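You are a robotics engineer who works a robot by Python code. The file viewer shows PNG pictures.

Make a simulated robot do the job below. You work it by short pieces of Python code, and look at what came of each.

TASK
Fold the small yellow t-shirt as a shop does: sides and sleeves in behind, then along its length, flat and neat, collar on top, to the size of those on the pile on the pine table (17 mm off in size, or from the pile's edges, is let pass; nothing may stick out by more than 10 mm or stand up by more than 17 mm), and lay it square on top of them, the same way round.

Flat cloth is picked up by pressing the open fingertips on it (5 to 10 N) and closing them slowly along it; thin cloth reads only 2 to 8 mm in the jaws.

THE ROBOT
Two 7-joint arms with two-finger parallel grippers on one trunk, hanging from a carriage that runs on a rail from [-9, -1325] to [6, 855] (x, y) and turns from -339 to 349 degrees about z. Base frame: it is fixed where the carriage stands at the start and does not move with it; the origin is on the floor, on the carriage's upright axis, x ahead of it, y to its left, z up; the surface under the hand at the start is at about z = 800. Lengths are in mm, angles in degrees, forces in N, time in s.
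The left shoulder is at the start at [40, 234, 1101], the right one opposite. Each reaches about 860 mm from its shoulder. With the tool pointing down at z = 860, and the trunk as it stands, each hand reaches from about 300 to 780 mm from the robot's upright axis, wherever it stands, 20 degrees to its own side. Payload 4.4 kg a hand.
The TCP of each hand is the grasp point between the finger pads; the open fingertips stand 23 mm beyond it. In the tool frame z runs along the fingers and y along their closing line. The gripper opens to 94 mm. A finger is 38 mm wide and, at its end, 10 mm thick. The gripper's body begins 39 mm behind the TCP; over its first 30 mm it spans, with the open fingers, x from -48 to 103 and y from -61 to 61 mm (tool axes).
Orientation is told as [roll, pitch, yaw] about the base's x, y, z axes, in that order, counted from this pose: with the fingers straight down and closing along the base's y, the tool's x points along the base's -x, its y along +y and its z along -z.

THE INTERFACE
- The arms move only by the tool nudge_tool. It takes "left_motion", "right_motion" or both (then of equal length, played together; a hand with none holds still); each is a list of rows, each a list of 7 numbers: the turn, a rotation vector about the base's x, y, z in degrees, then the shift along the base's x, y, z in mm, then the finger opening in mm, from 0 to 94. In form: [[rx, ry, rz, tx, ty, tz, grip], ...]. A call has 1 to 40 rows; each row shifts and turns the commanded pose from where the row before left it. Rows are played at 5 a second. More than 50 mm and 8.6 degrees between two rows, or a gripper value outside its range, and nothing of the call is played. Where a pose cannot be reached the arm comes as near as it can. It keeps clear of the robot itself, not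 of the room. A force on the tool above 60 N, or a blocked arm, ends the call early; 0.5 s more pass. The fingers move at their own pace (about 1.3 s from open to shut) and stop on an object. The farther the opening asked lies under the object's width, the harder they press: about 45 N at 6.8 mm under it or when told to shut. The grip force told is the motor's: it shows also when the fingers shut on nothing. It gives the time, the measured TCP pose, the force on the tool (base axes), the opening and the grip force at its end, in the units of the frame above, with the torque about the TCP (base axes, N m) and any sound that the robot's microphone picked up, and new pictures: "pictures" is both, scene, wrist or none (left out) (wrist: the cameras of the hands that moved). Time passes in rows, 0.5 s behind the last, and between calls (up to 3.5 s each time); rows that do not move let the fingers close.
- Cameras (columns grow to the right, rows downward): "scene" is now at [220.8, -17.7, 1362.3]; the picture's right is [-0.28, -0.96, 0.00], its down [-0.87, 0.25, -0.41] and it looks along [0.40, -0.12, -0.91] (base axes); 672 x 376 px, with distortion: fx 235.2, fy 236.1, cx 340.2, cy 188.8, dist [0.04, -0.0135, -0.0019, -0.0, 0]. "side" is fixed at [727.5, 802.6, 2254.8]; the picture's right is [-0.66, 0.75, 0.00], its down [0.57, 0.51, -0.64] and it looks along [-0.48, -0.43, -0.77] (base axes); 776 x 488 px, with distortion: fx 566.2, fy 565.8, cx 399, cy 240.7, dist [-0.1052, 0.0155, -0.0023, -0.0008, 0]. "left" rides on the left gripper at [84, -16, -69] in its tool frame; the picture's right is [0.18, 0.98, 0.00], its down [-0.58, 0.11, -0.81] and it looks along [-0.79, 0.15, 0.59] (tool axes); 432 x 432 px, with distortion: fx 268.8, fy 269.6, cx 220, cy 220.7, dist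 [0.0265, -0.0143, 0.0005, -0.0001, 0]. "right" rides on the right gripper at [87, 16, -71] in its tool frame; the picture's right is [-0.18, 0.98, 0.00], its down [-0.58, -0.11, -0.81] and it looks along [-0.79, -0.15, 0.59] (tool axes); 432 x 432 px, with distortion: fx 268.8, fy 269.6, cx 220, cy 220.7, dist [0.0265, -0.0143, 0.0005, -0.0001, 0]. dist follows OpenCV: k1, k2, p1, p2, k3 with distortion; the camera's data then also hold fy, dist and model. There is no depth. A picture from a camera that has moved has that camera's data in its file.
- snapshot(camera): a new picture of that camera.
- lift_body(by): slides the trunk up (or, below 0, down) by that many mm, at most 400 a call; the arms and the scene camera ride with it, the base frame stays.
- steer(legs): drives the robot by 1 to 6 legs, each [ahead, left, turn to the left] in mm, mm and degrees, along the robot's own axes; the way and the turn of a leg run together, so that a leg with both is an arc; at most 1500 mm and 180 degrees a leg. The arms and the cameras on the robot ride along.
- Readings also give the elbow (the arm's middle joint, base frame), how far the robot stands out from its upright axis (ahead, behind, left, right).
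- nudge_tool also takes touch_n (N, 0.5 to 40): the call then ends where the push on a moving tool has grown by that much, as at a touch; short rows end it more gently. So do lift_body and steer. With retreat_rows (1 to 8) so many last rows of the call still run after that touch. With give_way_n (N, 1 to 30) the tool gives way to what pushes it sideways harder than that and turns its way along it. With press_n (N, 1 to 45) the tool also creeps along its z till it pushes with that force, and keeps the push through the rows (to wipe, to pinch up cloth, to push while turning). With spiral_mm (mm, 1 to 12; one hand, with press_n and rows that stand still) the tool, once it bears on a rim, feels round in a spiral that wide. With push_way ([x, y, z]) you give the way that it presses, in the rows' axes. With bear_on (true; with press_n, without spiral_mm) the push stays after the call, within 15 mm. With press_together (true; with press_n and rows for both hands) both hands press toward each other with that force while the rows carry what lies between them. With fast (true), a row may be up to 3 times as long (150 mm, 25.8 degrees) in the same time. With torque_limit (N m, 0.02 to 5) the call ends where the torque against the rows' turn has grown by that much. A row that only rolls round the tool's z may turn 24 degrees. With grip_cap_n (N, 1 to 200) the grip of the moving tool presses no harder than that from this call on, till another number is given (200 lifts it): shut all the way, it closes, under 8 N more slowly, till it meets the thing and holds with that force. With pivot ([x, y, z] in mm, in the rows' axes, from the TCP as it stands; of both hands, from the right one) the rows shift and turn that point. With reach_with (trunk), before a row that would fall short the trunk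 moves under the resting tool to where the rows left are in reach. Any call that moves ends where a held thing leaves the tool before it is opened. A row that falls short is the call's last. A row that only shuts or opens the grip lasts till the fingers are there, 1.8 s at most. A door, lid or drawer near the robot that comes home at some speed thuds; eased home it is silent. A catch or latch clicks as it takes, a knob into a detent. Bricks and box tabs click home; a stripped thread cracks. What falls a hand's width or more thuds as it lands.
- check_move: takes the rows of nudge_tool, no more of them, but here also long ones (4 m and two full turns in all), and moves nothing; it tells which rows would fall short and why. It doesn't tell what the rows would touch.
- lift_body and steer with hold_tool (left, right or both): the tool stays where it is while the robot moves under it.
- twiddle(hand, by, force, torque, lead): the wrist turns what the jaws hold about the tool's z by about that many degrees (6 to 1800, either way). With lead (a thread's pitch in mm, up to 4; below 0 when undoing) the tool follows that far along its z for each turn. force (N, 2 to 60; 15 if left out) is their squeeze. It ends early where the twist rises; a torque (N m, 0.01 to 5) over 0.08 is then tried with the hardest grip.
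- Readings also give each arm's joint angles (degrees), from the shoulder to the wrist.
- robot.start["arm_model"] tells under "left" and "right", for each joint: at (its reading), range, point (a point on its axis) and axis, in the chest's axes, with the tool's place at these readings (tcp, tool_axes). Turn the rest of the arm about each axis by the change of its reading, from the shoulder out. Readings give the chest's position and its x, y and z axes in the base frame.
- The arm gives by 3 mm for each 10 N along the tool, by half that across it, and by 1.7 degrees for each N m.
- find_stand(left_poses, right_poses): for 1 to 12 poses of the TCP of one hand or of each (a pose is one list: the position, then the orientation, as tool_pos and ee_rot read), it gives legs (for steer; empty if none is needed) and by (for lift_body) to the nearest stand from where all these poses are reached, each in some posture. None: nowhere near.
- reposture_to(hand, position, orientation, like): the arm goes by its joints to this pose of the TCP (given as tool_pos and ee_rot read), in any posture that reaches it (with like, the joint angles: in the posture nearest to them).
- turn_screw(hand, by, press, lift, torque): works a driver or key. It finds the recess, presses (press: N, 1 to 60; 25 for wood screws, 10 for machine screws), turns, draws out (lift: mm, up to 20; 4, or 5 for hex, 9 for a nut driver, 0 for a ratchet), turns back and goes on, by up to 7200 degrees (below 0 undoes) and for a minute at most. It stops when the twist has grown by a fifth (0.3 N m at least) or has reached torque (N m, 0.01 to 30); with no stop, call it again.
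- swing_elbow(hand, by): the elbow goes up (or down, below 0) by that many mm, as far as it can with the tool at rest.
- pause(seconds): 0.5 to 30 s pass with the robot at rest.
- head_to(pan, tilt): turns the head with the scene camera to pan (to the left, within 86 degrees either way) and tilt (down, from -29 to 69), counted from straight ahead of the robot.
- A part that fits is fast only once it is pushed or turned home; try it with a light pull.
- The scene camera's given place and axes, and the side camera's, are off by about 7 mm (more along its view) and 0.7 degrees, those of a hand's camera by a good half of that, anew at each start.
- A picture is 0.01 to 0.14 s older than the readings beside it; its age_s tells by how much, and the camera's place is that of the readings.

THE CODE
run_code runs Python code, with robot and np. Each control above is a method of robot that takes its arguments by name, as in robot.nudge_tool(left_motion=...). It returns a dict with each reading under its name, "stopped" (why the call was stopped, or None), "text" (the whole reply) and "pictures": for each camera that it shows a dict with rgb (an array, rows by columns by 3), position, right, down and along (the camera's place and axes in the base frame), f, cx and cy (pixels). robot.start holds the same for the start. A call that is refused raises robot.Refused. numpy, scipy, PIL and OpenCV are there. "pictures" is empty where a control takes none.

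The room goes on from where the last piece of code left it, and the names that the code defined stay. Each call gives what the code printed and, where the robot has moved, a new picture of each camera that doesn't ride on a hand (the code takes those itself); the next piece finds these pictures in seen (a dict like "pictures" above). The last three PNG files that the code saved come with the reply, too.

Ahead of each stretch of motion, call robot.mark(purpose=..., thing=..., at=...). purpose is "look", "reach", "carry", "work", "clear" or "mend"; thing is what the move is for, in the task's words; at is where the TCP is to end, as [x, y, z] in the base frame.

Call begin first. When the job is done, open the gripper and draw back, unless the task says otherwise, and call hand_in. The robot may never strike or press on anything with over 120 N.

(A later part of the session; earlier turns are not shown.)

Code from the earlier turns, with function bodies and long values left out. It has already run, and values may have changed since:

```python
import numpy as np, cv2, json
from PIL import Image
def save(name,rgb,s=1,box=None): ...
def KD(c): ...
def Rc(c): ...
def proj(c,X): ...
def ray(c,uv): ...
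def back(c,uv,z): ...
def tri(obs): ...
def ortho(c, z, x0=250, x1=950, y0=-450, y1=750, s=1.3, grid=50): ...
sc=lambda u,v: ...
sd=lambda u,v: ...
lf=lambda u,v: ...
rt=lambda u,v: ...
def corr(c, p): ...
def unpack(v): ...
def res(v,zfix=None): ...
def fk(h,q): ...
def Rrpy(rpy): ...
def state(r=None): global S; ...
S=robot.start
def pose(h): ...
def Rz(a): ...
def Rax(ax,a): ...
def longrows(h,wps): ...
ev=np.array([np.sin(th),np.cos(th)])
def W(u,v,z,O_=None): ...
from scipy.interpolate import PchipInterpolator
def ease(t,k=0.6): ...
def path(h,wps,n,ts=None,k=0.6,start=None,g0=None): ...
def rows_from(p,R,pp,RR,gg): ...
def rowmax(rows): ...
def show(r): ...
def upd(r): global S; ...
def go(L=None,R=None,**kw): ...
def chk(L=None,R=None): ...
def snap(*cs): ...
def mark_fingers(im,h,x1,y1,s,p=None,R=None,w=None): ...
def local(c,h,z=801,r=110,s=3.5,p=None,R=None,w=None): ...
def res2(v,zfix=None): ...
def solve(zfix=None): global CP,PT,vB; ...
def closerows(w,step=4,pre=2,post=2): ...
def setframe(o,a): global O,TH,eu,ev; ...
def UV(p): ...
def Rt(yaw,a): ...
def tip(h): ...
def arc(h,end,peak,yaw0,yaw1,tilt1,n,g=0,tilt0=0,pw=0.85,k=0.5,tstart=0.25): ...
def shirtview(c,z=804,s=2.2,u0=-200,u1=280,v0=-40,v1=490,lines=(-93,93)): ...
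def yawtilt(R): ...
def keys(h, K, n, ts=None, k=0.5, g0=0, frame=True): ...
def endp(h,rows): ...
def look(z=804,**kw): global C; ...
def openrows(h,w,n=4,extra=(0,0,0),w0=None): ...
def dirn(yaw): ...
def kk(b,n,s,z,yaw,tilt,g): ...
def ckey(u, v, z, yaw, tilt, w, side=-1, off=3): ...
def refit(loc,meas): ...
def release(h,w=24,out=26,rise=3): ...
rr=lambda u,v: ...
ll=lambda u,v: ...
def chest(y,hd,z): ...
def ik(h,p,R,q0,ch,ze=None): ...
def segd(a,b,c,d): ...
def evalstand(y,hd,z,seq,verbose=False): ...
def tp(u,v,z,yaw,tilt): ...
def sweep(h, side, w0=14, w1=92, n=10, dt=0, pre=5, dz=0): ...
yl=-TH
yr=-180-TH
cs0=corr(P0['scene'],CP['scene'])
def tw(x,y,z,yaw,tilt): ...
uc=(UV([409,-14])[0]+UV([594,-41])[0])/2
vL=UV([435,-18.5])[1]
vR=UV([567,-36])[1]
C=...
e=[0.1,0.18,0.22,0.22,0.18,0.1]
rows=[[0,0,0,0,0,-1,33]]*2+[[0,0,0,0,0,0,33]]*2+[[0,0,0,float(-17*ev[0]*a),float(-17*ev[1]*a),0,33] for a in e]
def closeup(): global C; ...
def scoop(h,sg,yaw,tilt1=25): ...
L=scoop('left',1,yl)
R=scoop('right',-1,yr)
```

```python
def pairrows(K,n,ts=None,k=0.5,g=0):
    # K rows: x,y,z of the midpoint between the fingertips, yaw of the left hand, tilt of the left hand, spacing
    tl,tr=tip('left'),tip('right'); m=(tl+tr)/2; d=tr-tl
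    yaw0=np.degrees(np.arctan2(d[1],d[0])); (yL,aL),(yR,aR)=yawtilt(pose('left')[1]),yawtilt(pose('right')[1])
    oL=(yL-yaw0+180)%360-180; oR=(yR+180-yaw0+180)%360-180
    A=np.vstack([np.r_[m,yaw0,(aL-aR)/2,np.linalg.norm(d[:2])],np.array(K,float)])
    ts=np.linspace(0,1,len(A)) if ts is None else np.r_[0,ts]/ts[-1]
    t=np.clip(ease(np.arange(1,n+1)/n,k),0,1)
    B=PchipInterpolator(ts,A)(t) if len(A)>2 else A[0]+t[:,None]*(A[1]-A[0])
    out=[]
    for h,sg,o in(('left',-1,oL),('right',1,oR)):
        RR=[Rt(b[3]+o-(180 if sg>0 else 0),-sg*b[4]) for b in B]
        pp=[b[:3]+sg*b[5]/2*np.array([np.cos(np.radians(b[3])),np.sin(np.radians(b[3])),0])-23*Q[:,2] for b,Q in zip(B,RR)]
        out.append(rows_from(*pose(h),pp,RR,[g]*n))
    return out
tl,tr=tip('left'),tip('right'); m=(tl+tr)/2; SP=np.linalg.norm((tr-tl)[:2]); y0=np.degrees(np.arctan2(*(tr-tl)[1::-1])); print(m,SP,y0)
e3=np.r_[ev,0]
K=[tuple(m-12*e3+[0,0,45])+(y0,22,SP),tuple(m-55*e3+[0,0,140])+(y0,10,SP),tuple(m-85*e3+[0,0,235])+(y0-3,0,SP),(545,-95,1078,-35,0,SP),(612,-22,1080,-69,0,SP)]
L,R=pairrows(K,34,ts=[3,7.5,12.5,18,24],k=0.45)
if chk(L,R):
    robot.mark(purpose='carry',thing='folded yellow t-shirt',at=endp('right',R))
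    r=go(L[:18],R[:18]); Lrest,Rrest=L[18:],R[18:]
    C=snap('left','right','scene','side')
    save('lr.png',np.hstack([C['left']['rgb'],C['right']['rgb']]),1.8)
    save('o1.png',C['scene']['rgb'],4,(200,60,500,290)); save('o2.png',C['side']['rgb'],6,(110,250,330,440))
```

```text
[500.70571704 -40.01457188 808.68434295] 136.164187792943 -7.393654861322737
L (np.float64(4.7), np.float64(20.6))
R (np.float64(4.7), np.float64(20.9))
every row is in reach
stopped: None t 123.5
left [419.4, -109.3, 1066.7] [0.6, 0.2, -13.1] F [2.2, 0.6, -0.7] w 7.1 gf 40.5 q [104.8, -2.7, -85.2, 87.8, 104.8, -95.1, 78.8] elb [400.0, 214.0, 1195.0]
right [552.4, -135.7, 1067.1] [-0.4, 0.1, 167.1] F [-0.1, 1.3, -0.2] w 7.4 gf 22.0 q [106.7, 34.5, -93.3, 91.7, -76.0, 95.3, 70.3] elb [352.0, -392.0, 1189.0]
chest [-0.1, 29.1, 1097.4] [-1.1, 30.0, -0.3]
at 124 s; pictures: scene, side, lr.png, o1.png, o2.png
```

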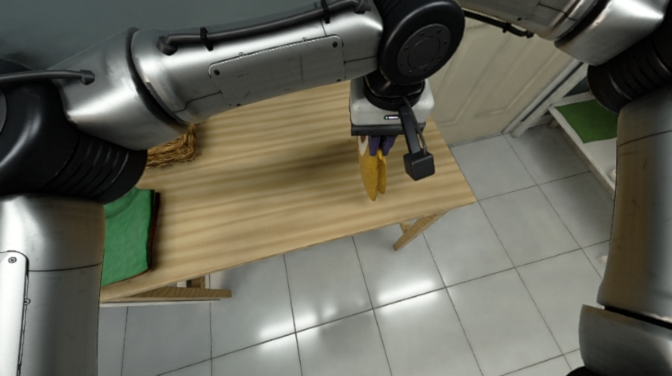

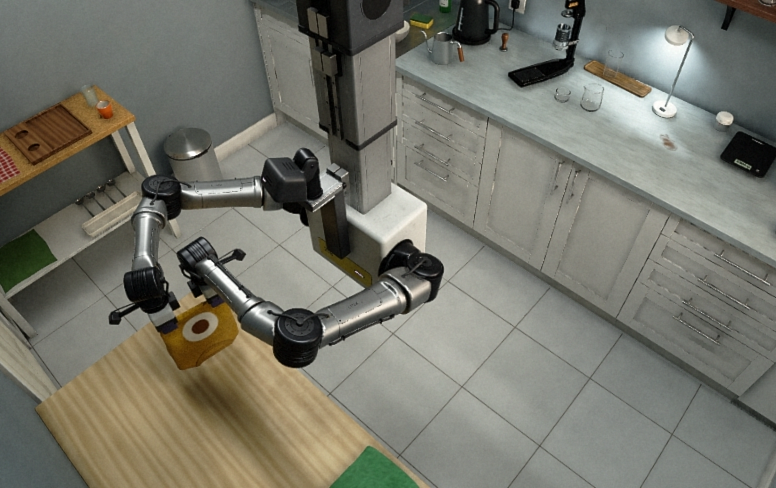

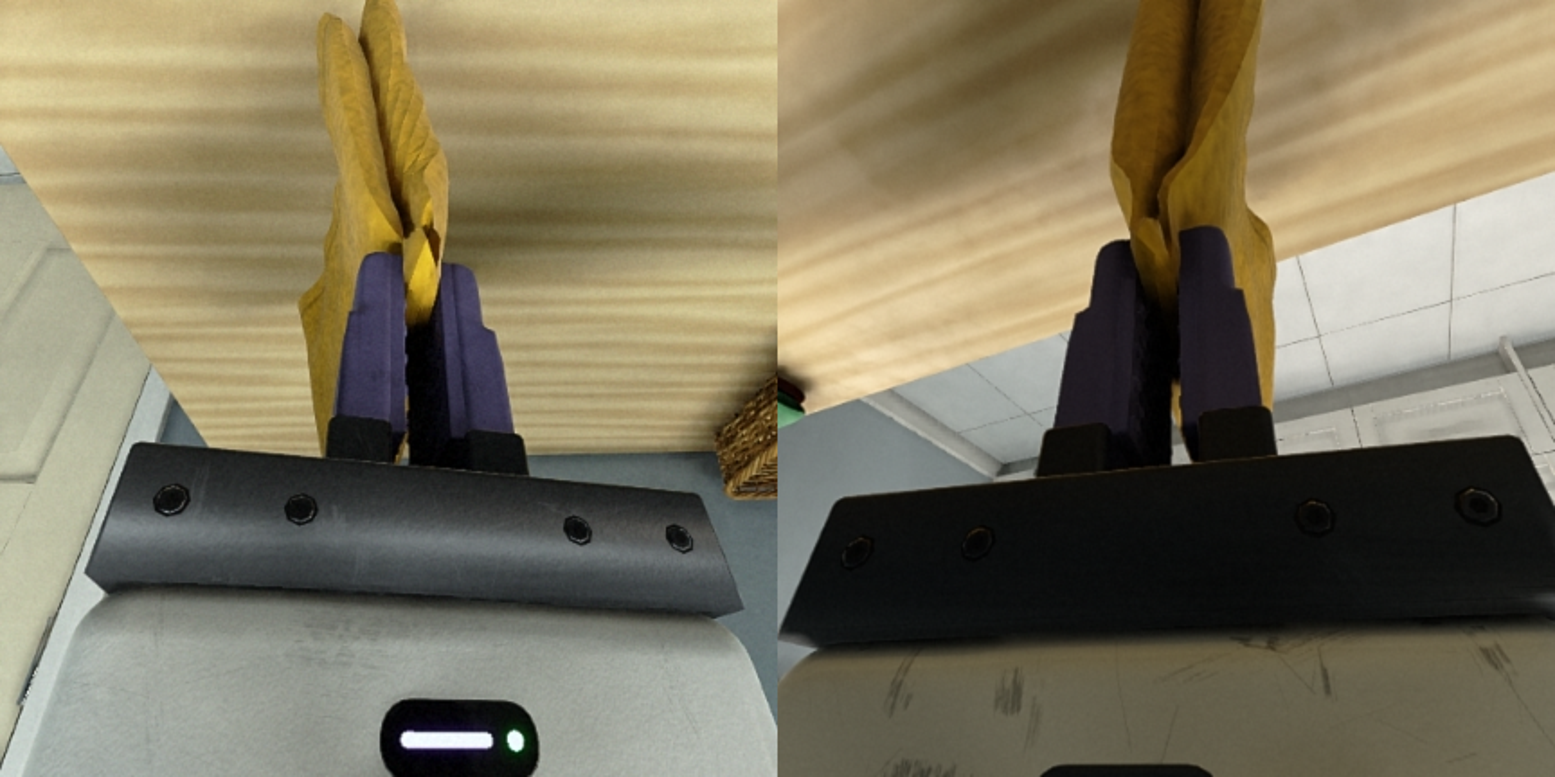

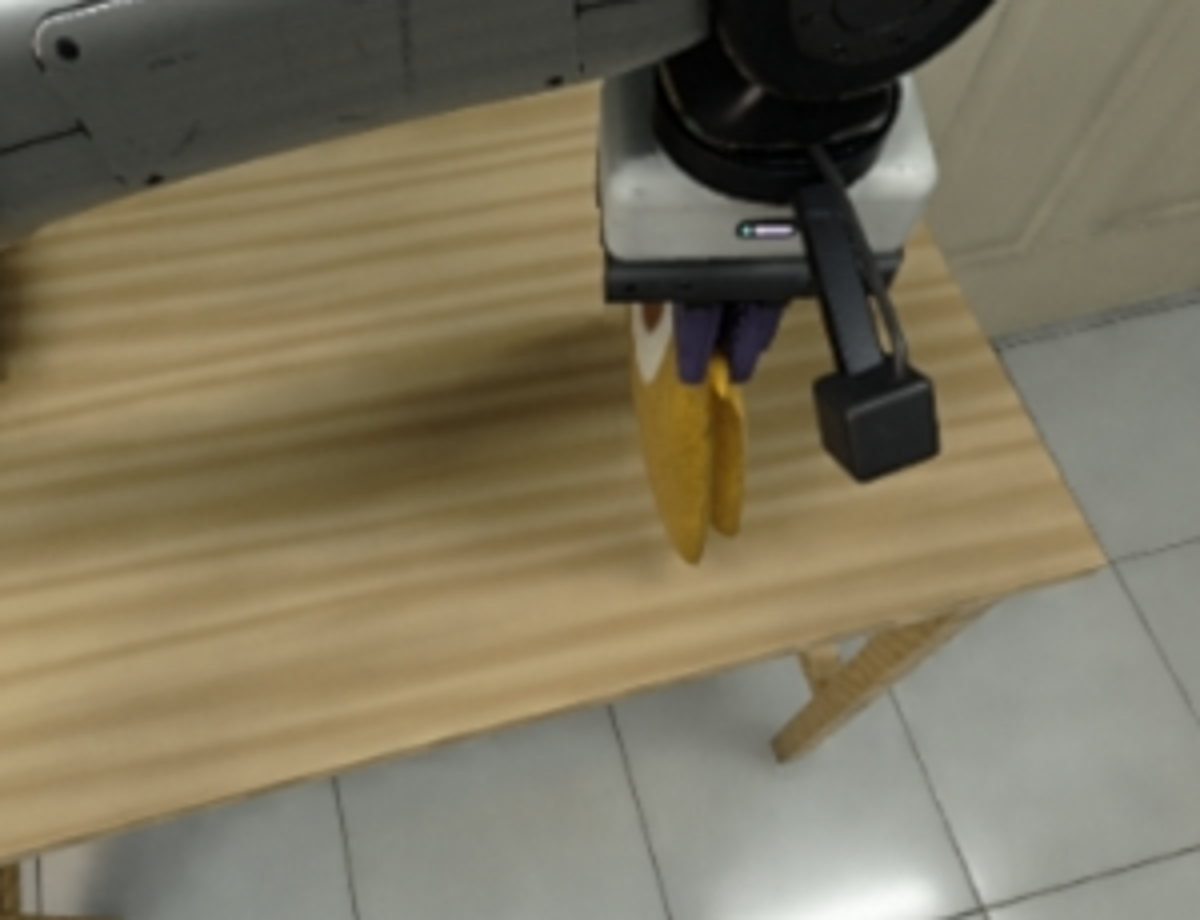

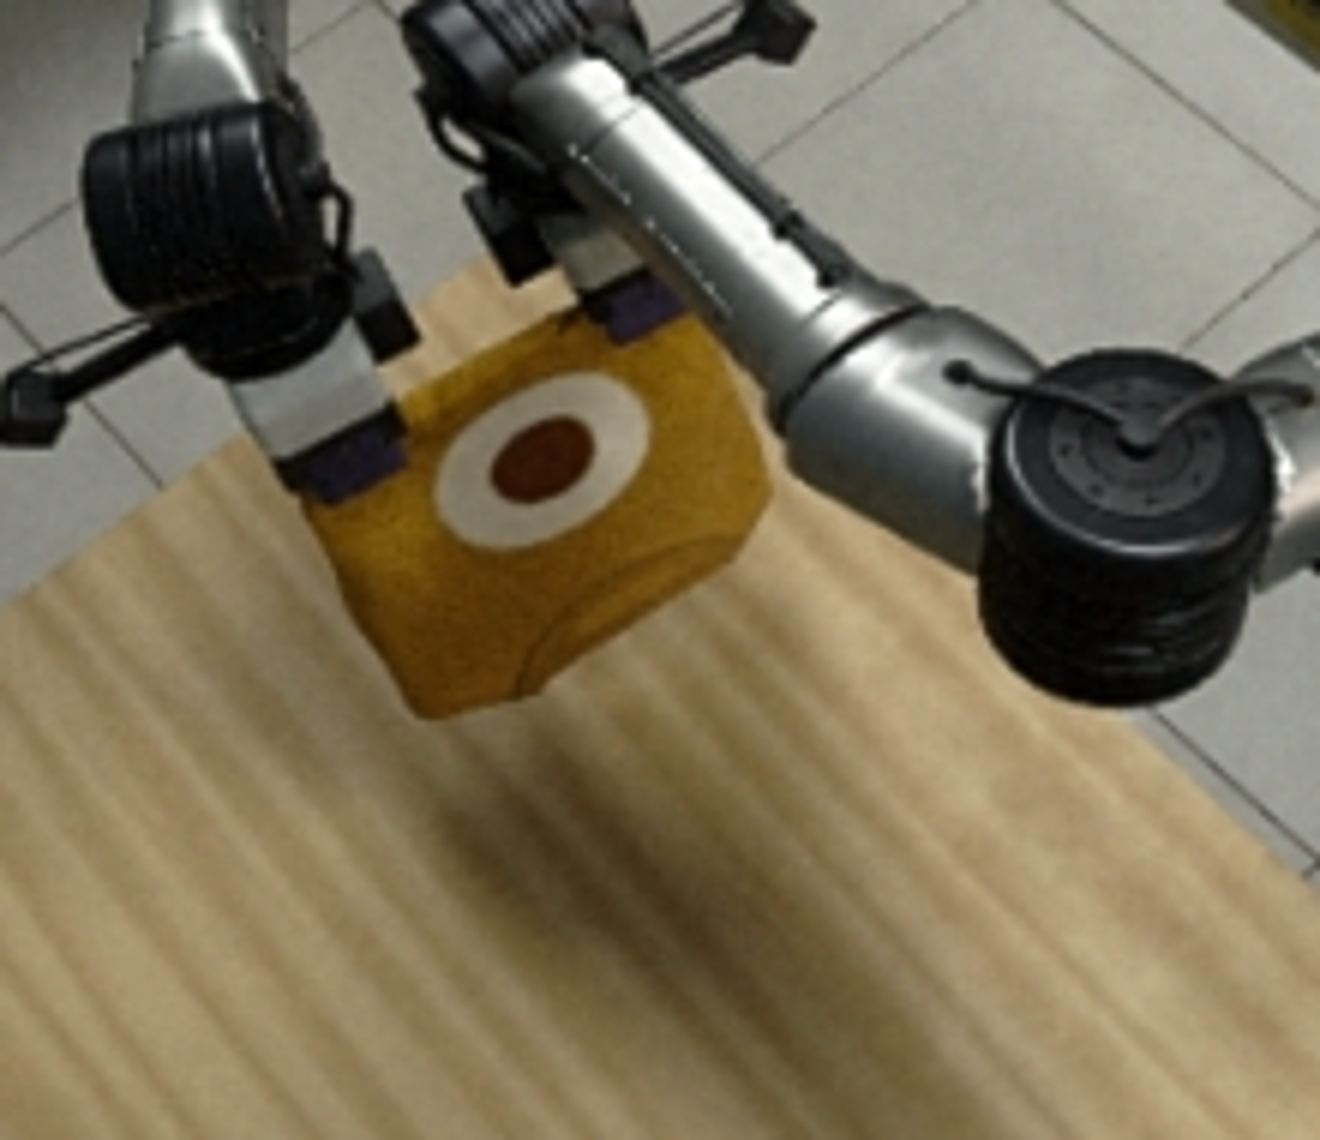

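```python
r=go(Lrest,Rrest)
thd=np.radians(-19.7); V=np.array([[np.sin(thd)/thd,-(1-np.cos(thd))/thd],[(1-np.cos(thd))/thd,np.sin(thd)/thd]])
dd=Rz(0.3)[:2,:2]@np.array([4.9,710.]); al=np.linalg.solve(V,dd); print(al)
robot.mark(purpose='carry',thing='folded yellow t-shirt: to the pile',at=[560,413,1103])
r=upd(robot.steer(legs=[[float(al[0]),float(al[1]),-19.7]])); show(r); print(r['text'][:300])
print(tip('left'),tip('right'))
C=snap('left','right','scene','side')
save('lr.png',np.hstack([C['left']['rgb'],C['right']['rgb']]),1.8)
save('o1.png',C['scene']['rgb'],4,(170,40,500,300))
Image.fromarray(np.hstack([ortho(C[c],828,330,700,340,630,1.9,25) for c in('scene','left','right')])).save('o2.png')
```

```text
stopped: None t 127.8
left [586.8, 43.0, 1100.0] [0.6, 0.2, -71.2] F [-1.4, -0.4, -0.6] w 7.1 gf 40.2 q [102.8, 10.9, -83.1, 69.7, 98.2, -103.0, -10.5] elb [404.0, 303.0, 1184.0]
right [635.1, -84.9, 1100.3] [-0.5, -0.2, 109.0] F [0.1, 0.3, -0.6] w 7.1 gf 19.9 q [108.7, 18.2, -96.5, 63.6, -73.8, 96.9, 116.3] elb [386.0, -293.0, 1212.0]
chest [0.0, 29.1, 1097.5] [-1.1, 30.0, -0.3]
[-120.89161176  703.21059531]
stopped: None t 131.9
left [560.9, 554.7, 1099.3] [0.6, 0.2, -91.2] F [0.1, -0.7, 0.2] w 6.8 gf 39.5 q [102.8, 10.9, -83.1, 69.8, 98.1, -103.0, -10.4] elb [479.0, 862.0, 1184.0]
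right [562.6, 418.6, 1100.3] [-0.5, -0.2, 88.9] F [0.6, 1.1, -1.0] w 7.1 gf 19.9 q [108.7, 18.1, -96.5, 63.5, -73.8, 96.9, 116.2] elb [257.0, 309.0, 1212.0]
chest [5.2, 743.9, 1097.6] [6.2, 742.8, -20.2]
clock: 131.9
left_tool_pos: [560.9, 554.7, 1099.3]
left_ee_rot: [0.6, 0.2, -91.2]
left_force: [0.1, -0.7, 0.2]
left_ft_torque: [-0.01, -0.11, 0.18]
left_gripper_width: 6.8
left_grip_force: 39.5
left_joint angles: [102.8, 10.9, -83.1, 69.8, 98.1, -103.0, -10.4]
left_elbow: [479.0, 862.0, 1184.0]
righ
[ 561.14247948  554.77521897 1076.30140122] [ 562.80221454  418.67641401 1077.30101589]
at 132 s; pictures: scene, side, lr.png, o1.png, o2.png
```

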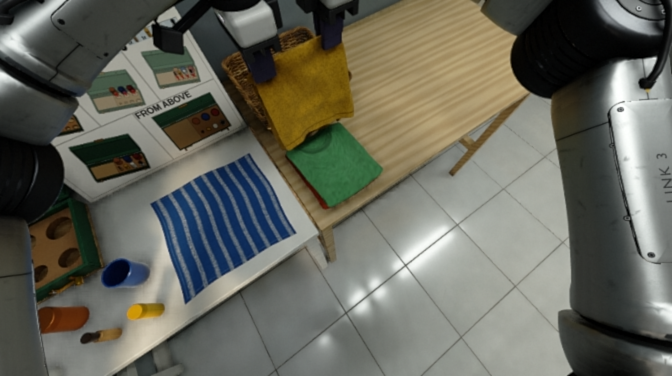

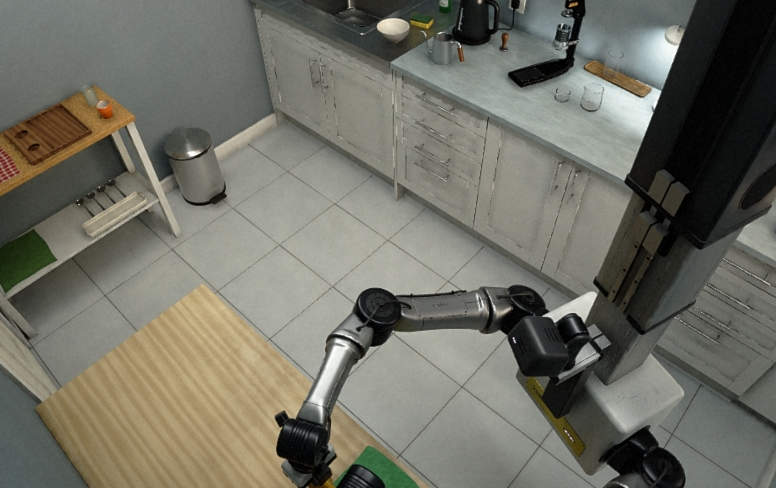

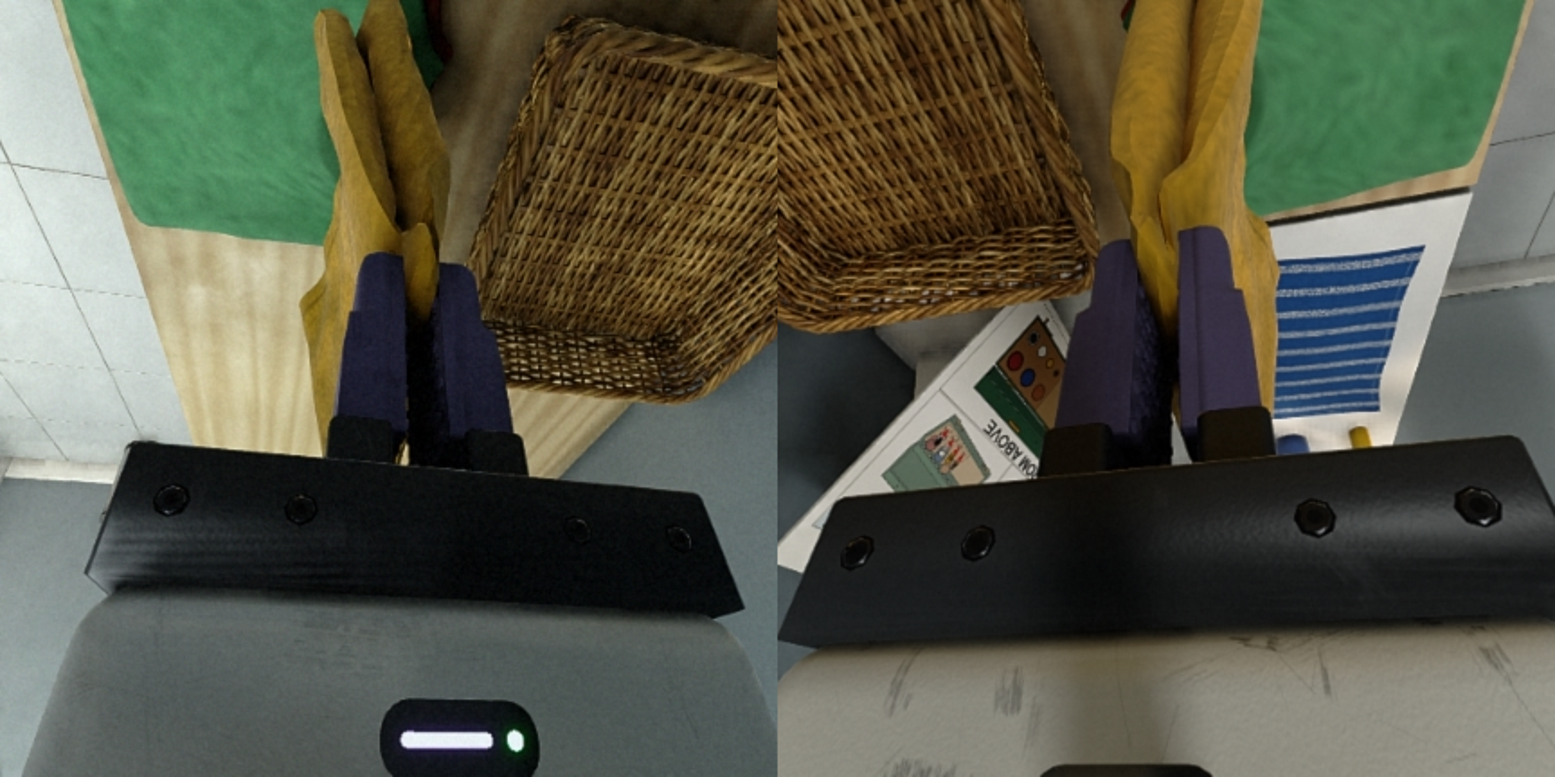

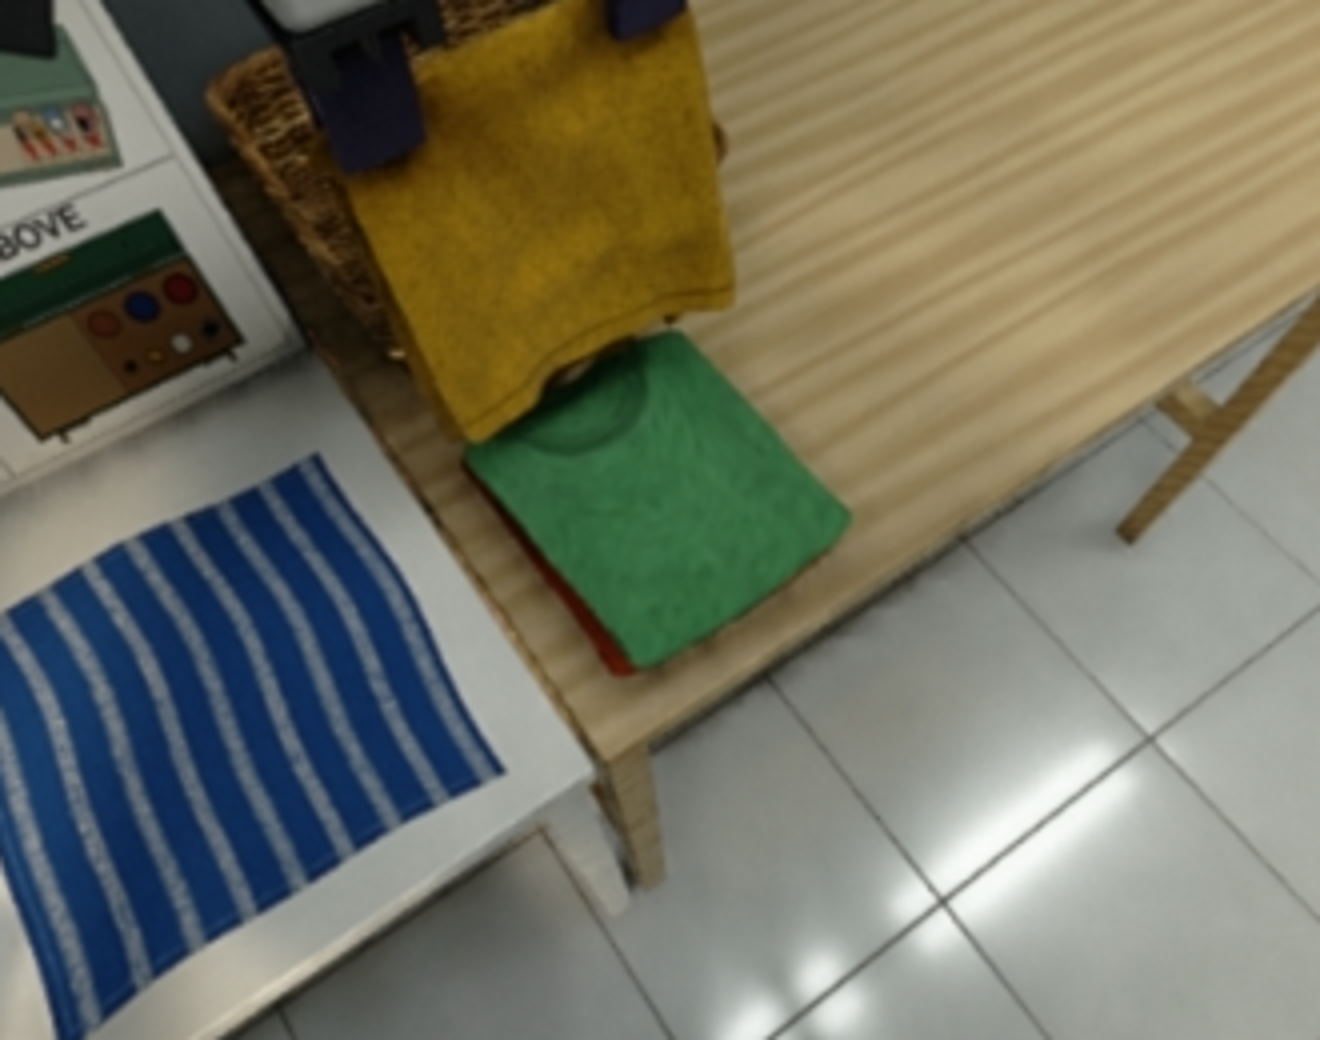

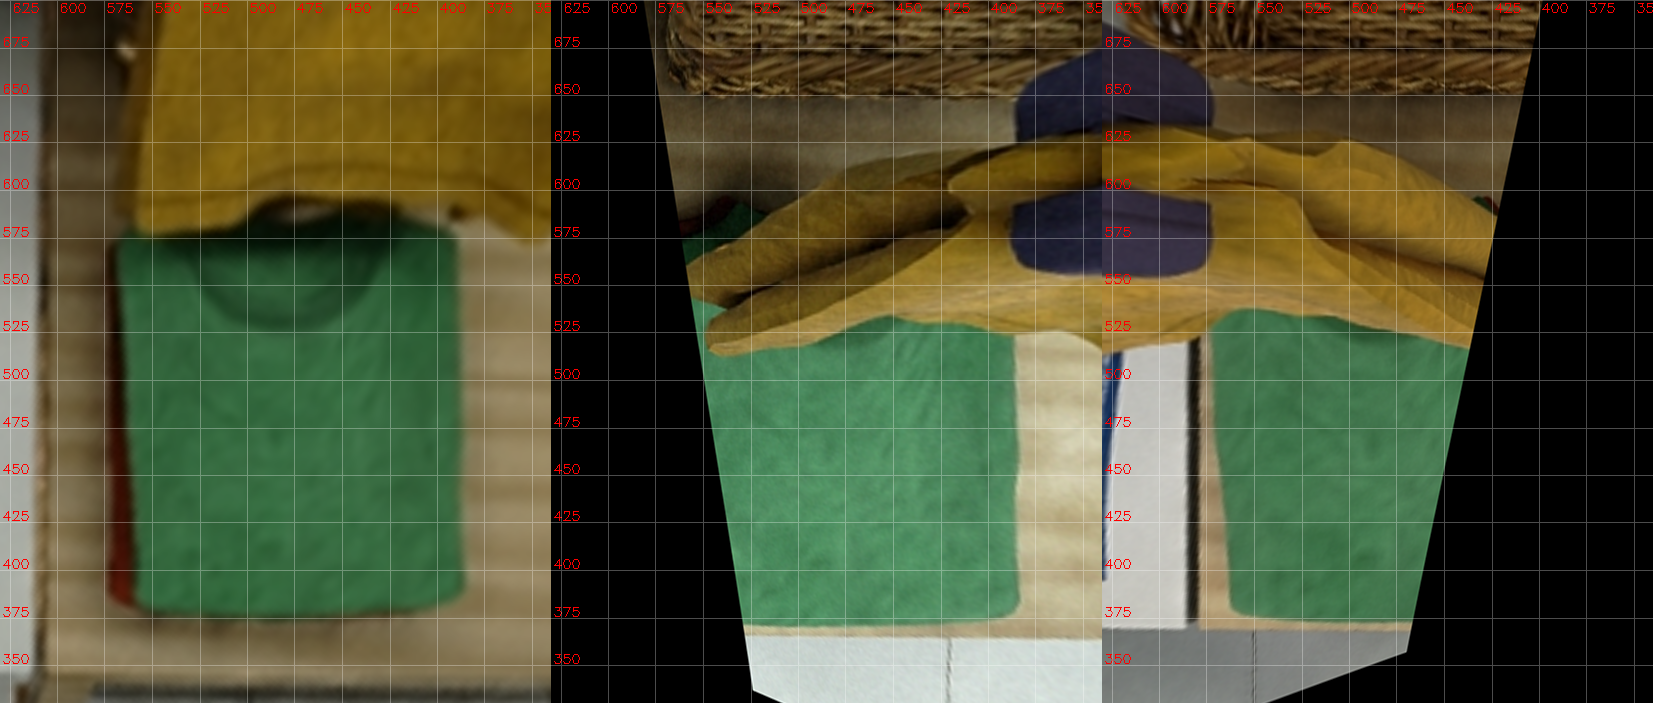

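```python
s4=lambda u,v:np.array([(u+.5)/4-.5+170,(v+.5)/4-.5+40])
print('hem L',tri([(C['scene'],s4(478,442)),(C['left'],ll(330,11))]))
print('hem R',tri([(C['scene'],s4(735,305)),(C['left'],ll(299,300))]))
for x in (565,580): 
    d=ray(C['scene'],s4(672,321))[0]; print('collar tip if x',x,C['scene']['position']+d*(x-C['scene']['position'][0])/d[0])
print('pile near right',tri([(C['scene'],s4(849,521)),(C['left'],ll(139,220)),(cs0,sc(400,772))]))
print('pile near left',tri([(C['scene'],s4(642,666)),(C['right'],rr(1472,163)),(cs0,sc(121,852))]))
Cpile=C
def lay(x,H,tilt,yaw=-88.7,dy=0): return (x,476.5+(x-371)*np.tan(np.radians(1.3))+dy,832+H,yaw,tilt,SP)
K=[lay(606,232,-3),lay(615,205,-6),lay(604,180,-8),lay(584,167,-10),lay(548,158,-13),lay(470,85,-21),lay(420,38,-27),lay(392,18,-30)]
L,R=pairrows(K,40,ts=[3,5,7.3,9.3,12,18.5,23,27],k=0.3)
chk(L,R)
```

```text
hem L (array([526.42643074, 568.37885607, 901.04472926]), [array([-0.2,  0.2]), array([0.1, 1. ])])
hem R (array([513.46884861, 393.62551343, 908.28227665]), [array([-0.5,  1.2]), array([0.6, 2.3])])
collar tip if x 565 [565.         403.51470922 856.46869252]
collar tip if x 580 [580.         393.18121409 835.32559952]
pile near right (array([384.54855603, 388.7462224 , 829.16783492]), [array([ 1. , -0.1]), array([4.5, 0.6]), array([-2.2,  2.4])])
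pile near left (array([382.14151711, 555.57761667, 834.68903671]), [array([-0.2, -1. ]), array([-1.9, -0.9]), array([-1.6,  2.3])])
L (np.float64(1.1), np.float64(14.2))
R (np.float64(1.1), np.float64(14.2))
every row is in reach
at 132 s; pictures: scene, side
```

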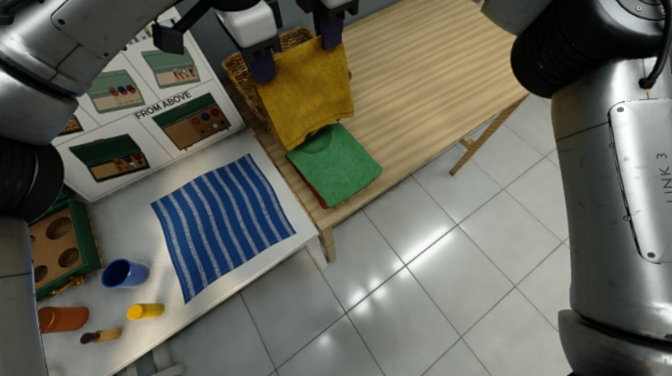

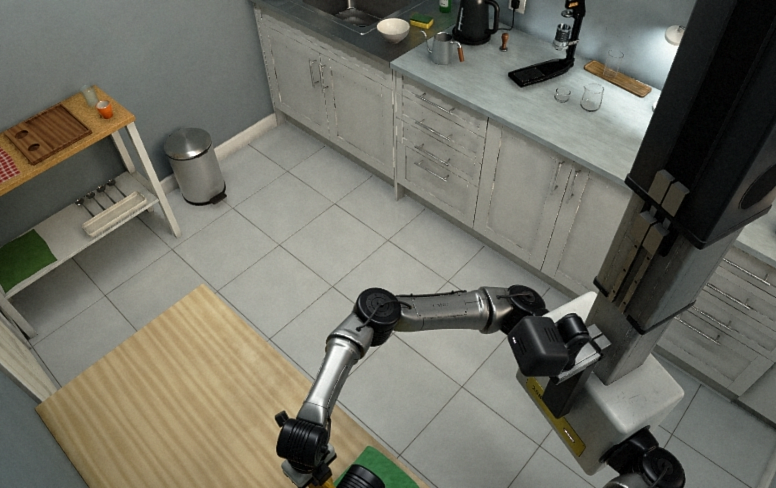

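```python
K=[lay(605,236,-8),lay(622,196,-16)]
L,R=pairrows(K,10,ts=[1,2],k=0.6)
def pilelook(z=840):
    global C
    C=snap('left','right','scene')
    save('lr.png',np.hstack([C['left']['rgb'],C['right']['rgb']]),1.8)
    save('o1.png',C['scene']['rgb'],6,(220,50,440,240))
    Image.fromarray(np.hstack([ortho(C[c],z,330,700,340,630,1.9,25) for c in('scene','left','right')])).save('o2.png')
    print(np.round(tip('left'),1),np.round(tip('right'),1))
s6=lambda u,v:np.array([(u+.5)/6-.5+220,(v+.5)/6-.5+50])
if chk(L,R):
    robot.mark(purpose='carry',thing='folded yellow t-shirt: lay it on the pile',at=endp('right',R))
    r=go(L,R); pilelook(832)
```

```text
L (np.float64(2.1), np.float64(10.5))
R (np.float64(2.1), np.float64(10.5))
every row is in reach
stopped: None t 134.7
left [614.0, 550.7, 1049.4] [16.0, -0.1, -90.7] F [2.0, -2.5, 1.1] w 6.8 gf 40.1 q [100.1, 11.4, -88.6, 70.7, 82.5, -93.3, -11.9] elb [484.0, 864.0, 1164.0]
right [617.2, 415.0, 1049.7] [-16.1, -0.2, 89.8] F [0.2, -0.4, 1.5] w 7.1 gf 19.6 q [103.7, 18.2, -97.1, 63.9, -83.9, 78.6, 115.7] elb [265.0, 305.0, 1180.0]
chest [5.1, 744.6, 1097.6] [6.2, 743.1, -20.2]
[ 620.3  550.6 1027.3] [ 623.6  415.1 1027.6]
at 135 s; pictures: scene, side, lr.png, o1.png, o2.png
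```

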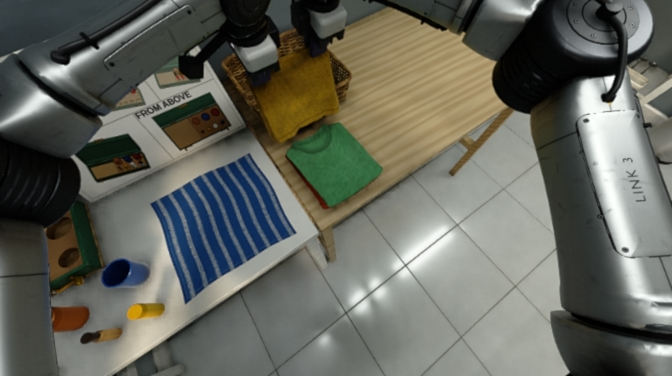

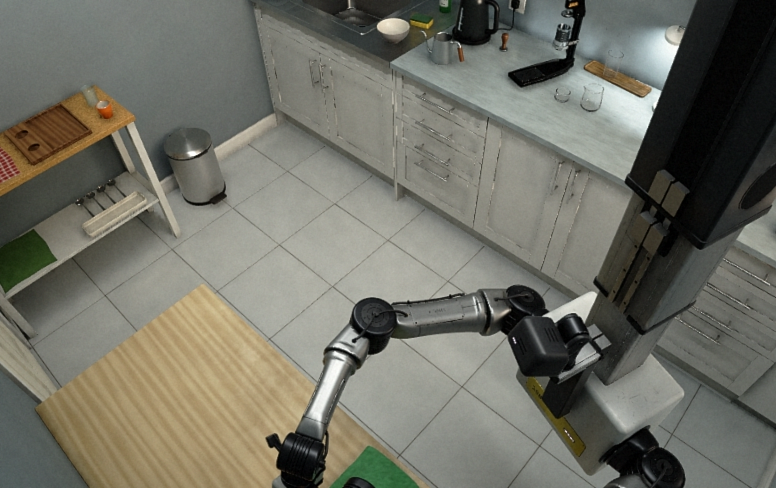

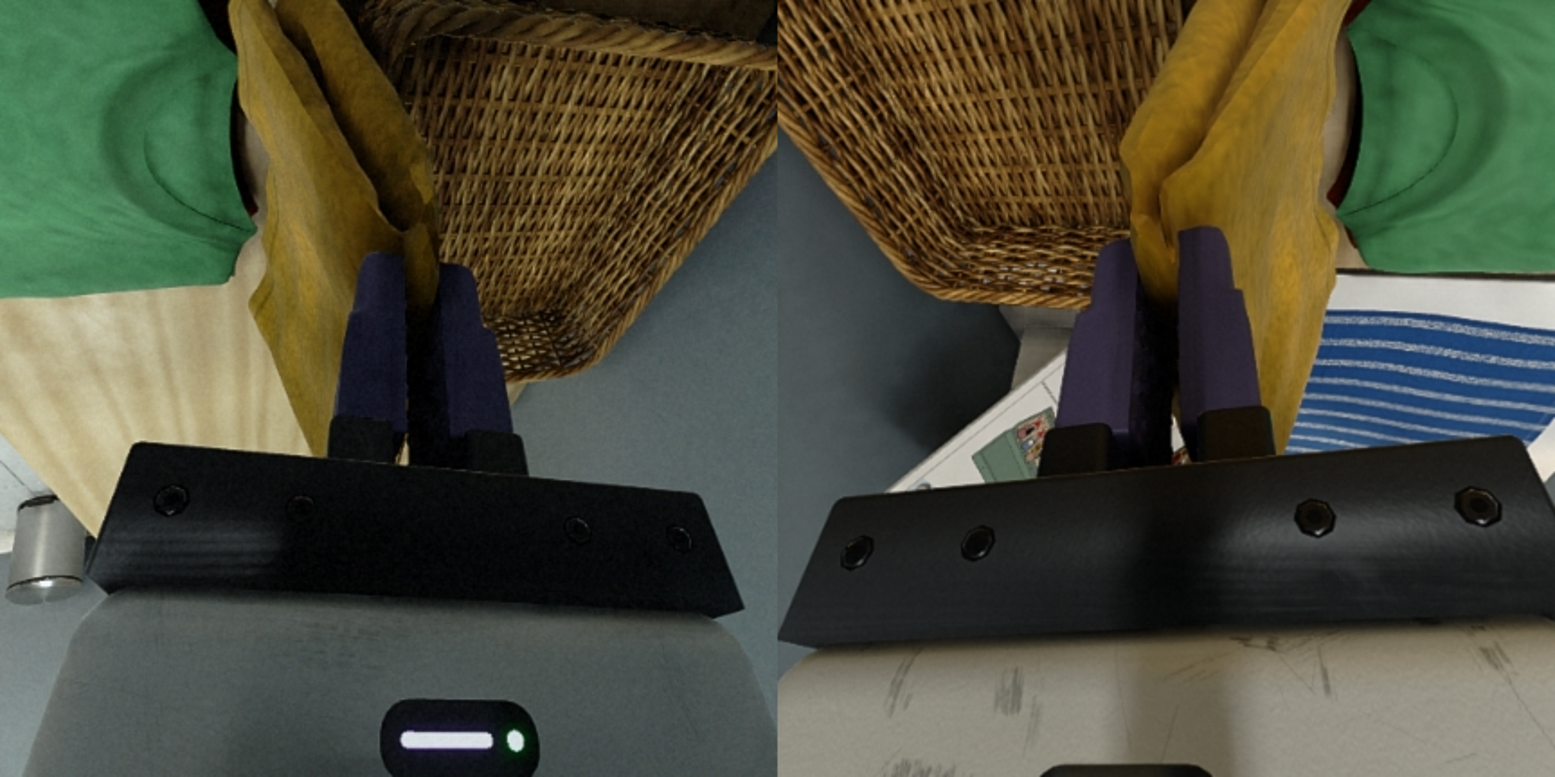

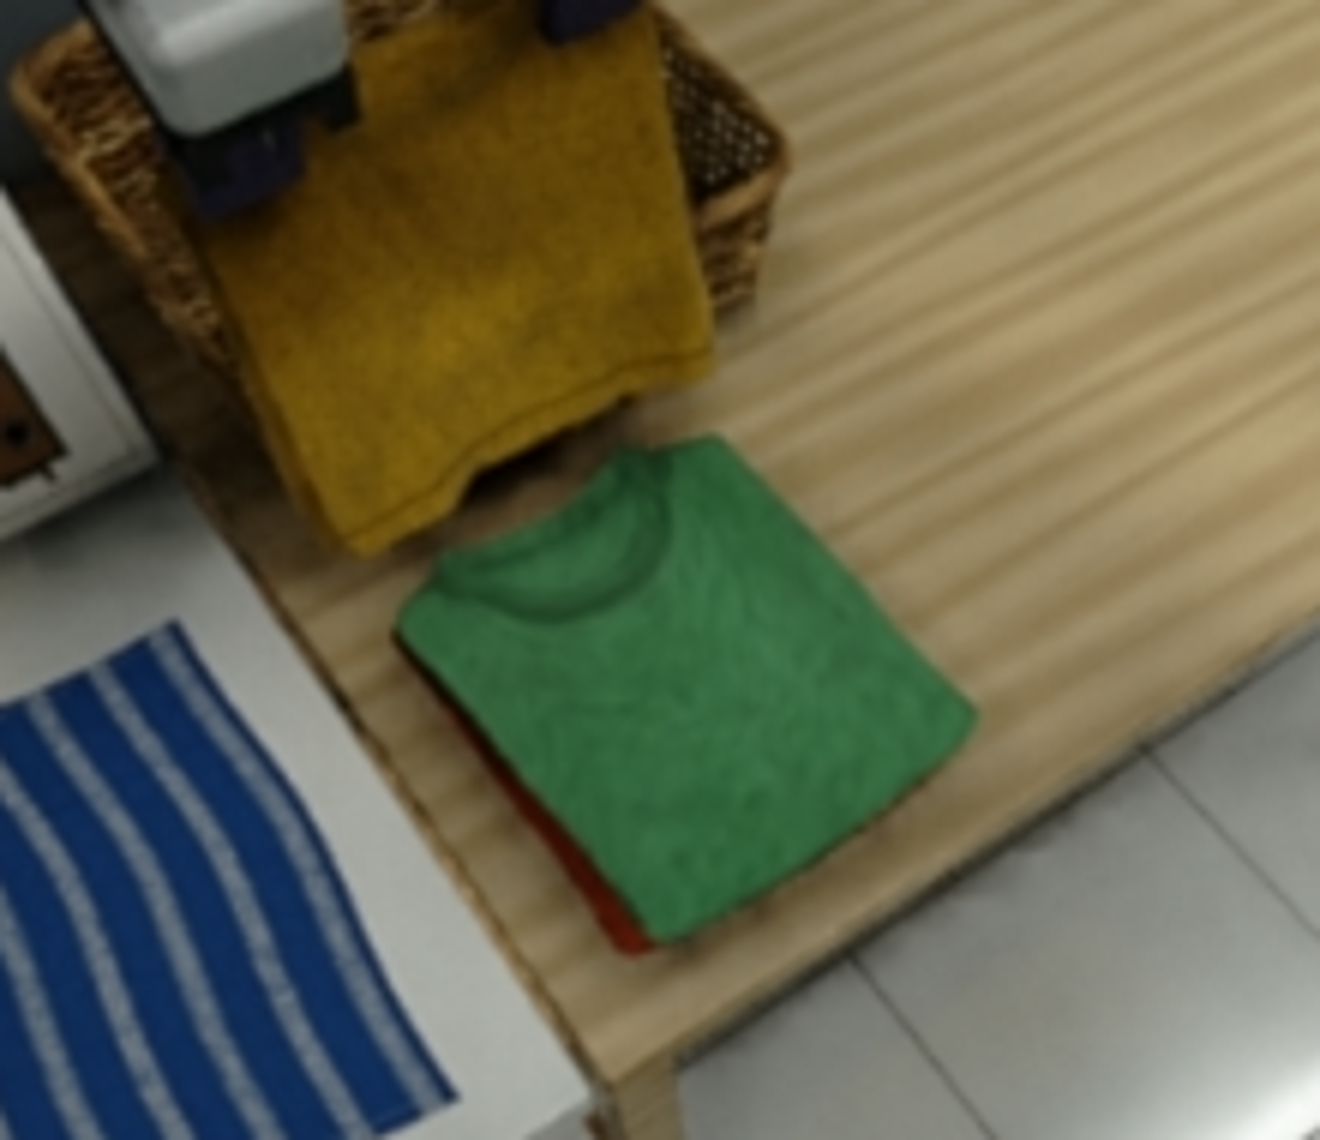

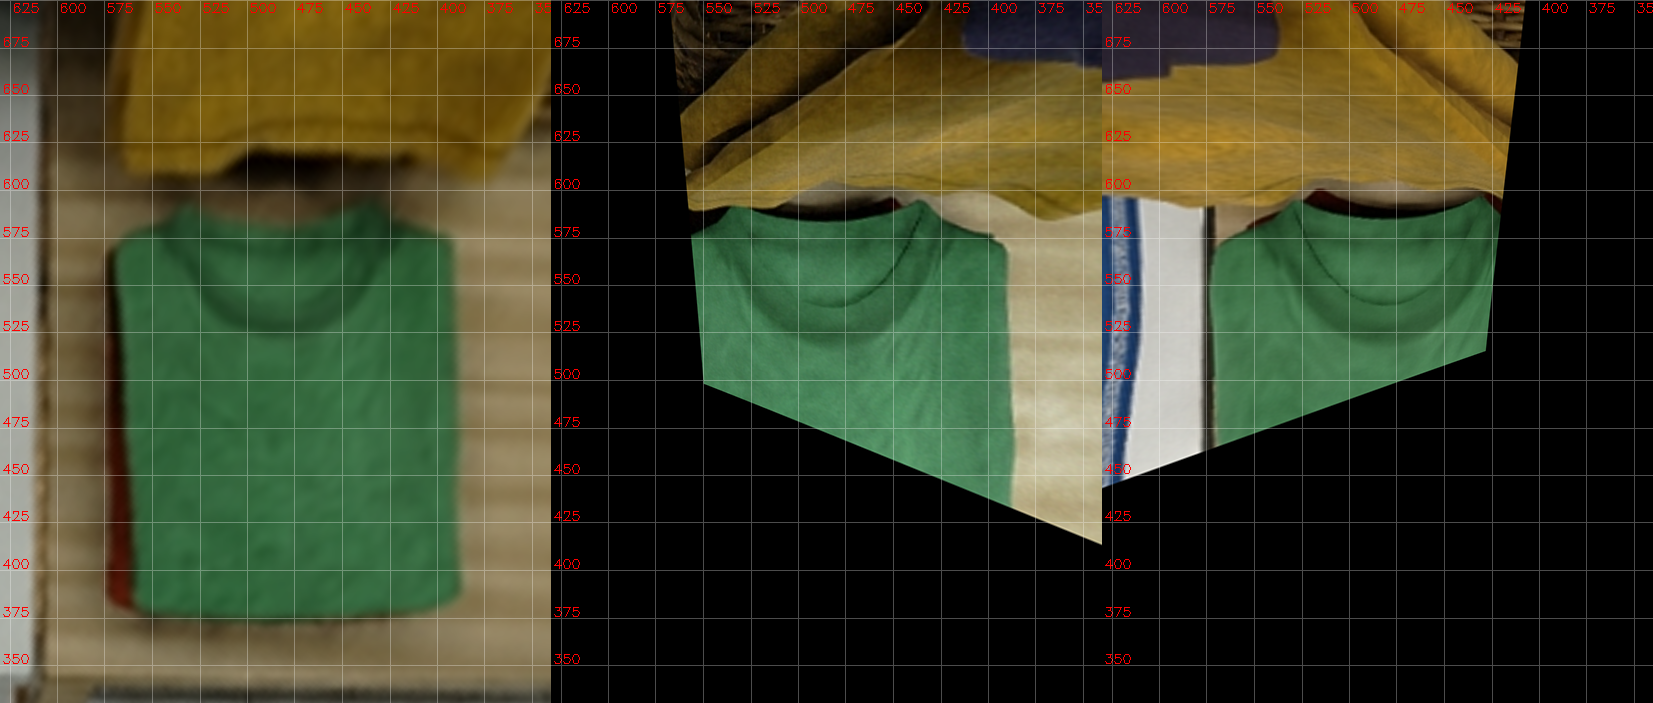

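```python
K=[lay(617,173,-17),lay(601,162,-18),lay(575,157,-19),lay(545,150,-20),lay(497,110,-22)]
L,R=pairrows(K,18,ts=[2.4,4.3,6.8,9.6,14.5],k=0.3)
if chk(L,R):
    r=go(L,R); pilelook(842)
```

```text
L (np.float64(0.5), np.float64(10.5))
R (np.float64(0.5), np.float64(10.5))
every row is in reach
stopped: None t 139.6
left [486.7, 548.2, 963.9] [21.9, -0.1, -90.8] F [-0.1, -0.9, -0.9] w 6.8 gf 39.5 q [96.1, 12.4, -94.7, 99.2, 74.3, -91.8, 16.2] elb [489.0, 870.0, 1135.0]
right [489.9, 411.8, 963.0] [-21.9, -0.1, 89.3] F [0.2, 0.8, 1.8] w 7.1 gf 19.5 q [101.2, 38.6, -102.6, 104.7, -99.5, 67.5, 139.6] elb [177.0, 208.0, 1152.0]
chest [5.2, 744.7, 1098.3] [6.2, 743.1, -20.2]
[495.3 548.  942.6] [498.5 411.7 941.7]
at 140 s; pictures: scene, side, lr.png, o1.png, o2.png
```

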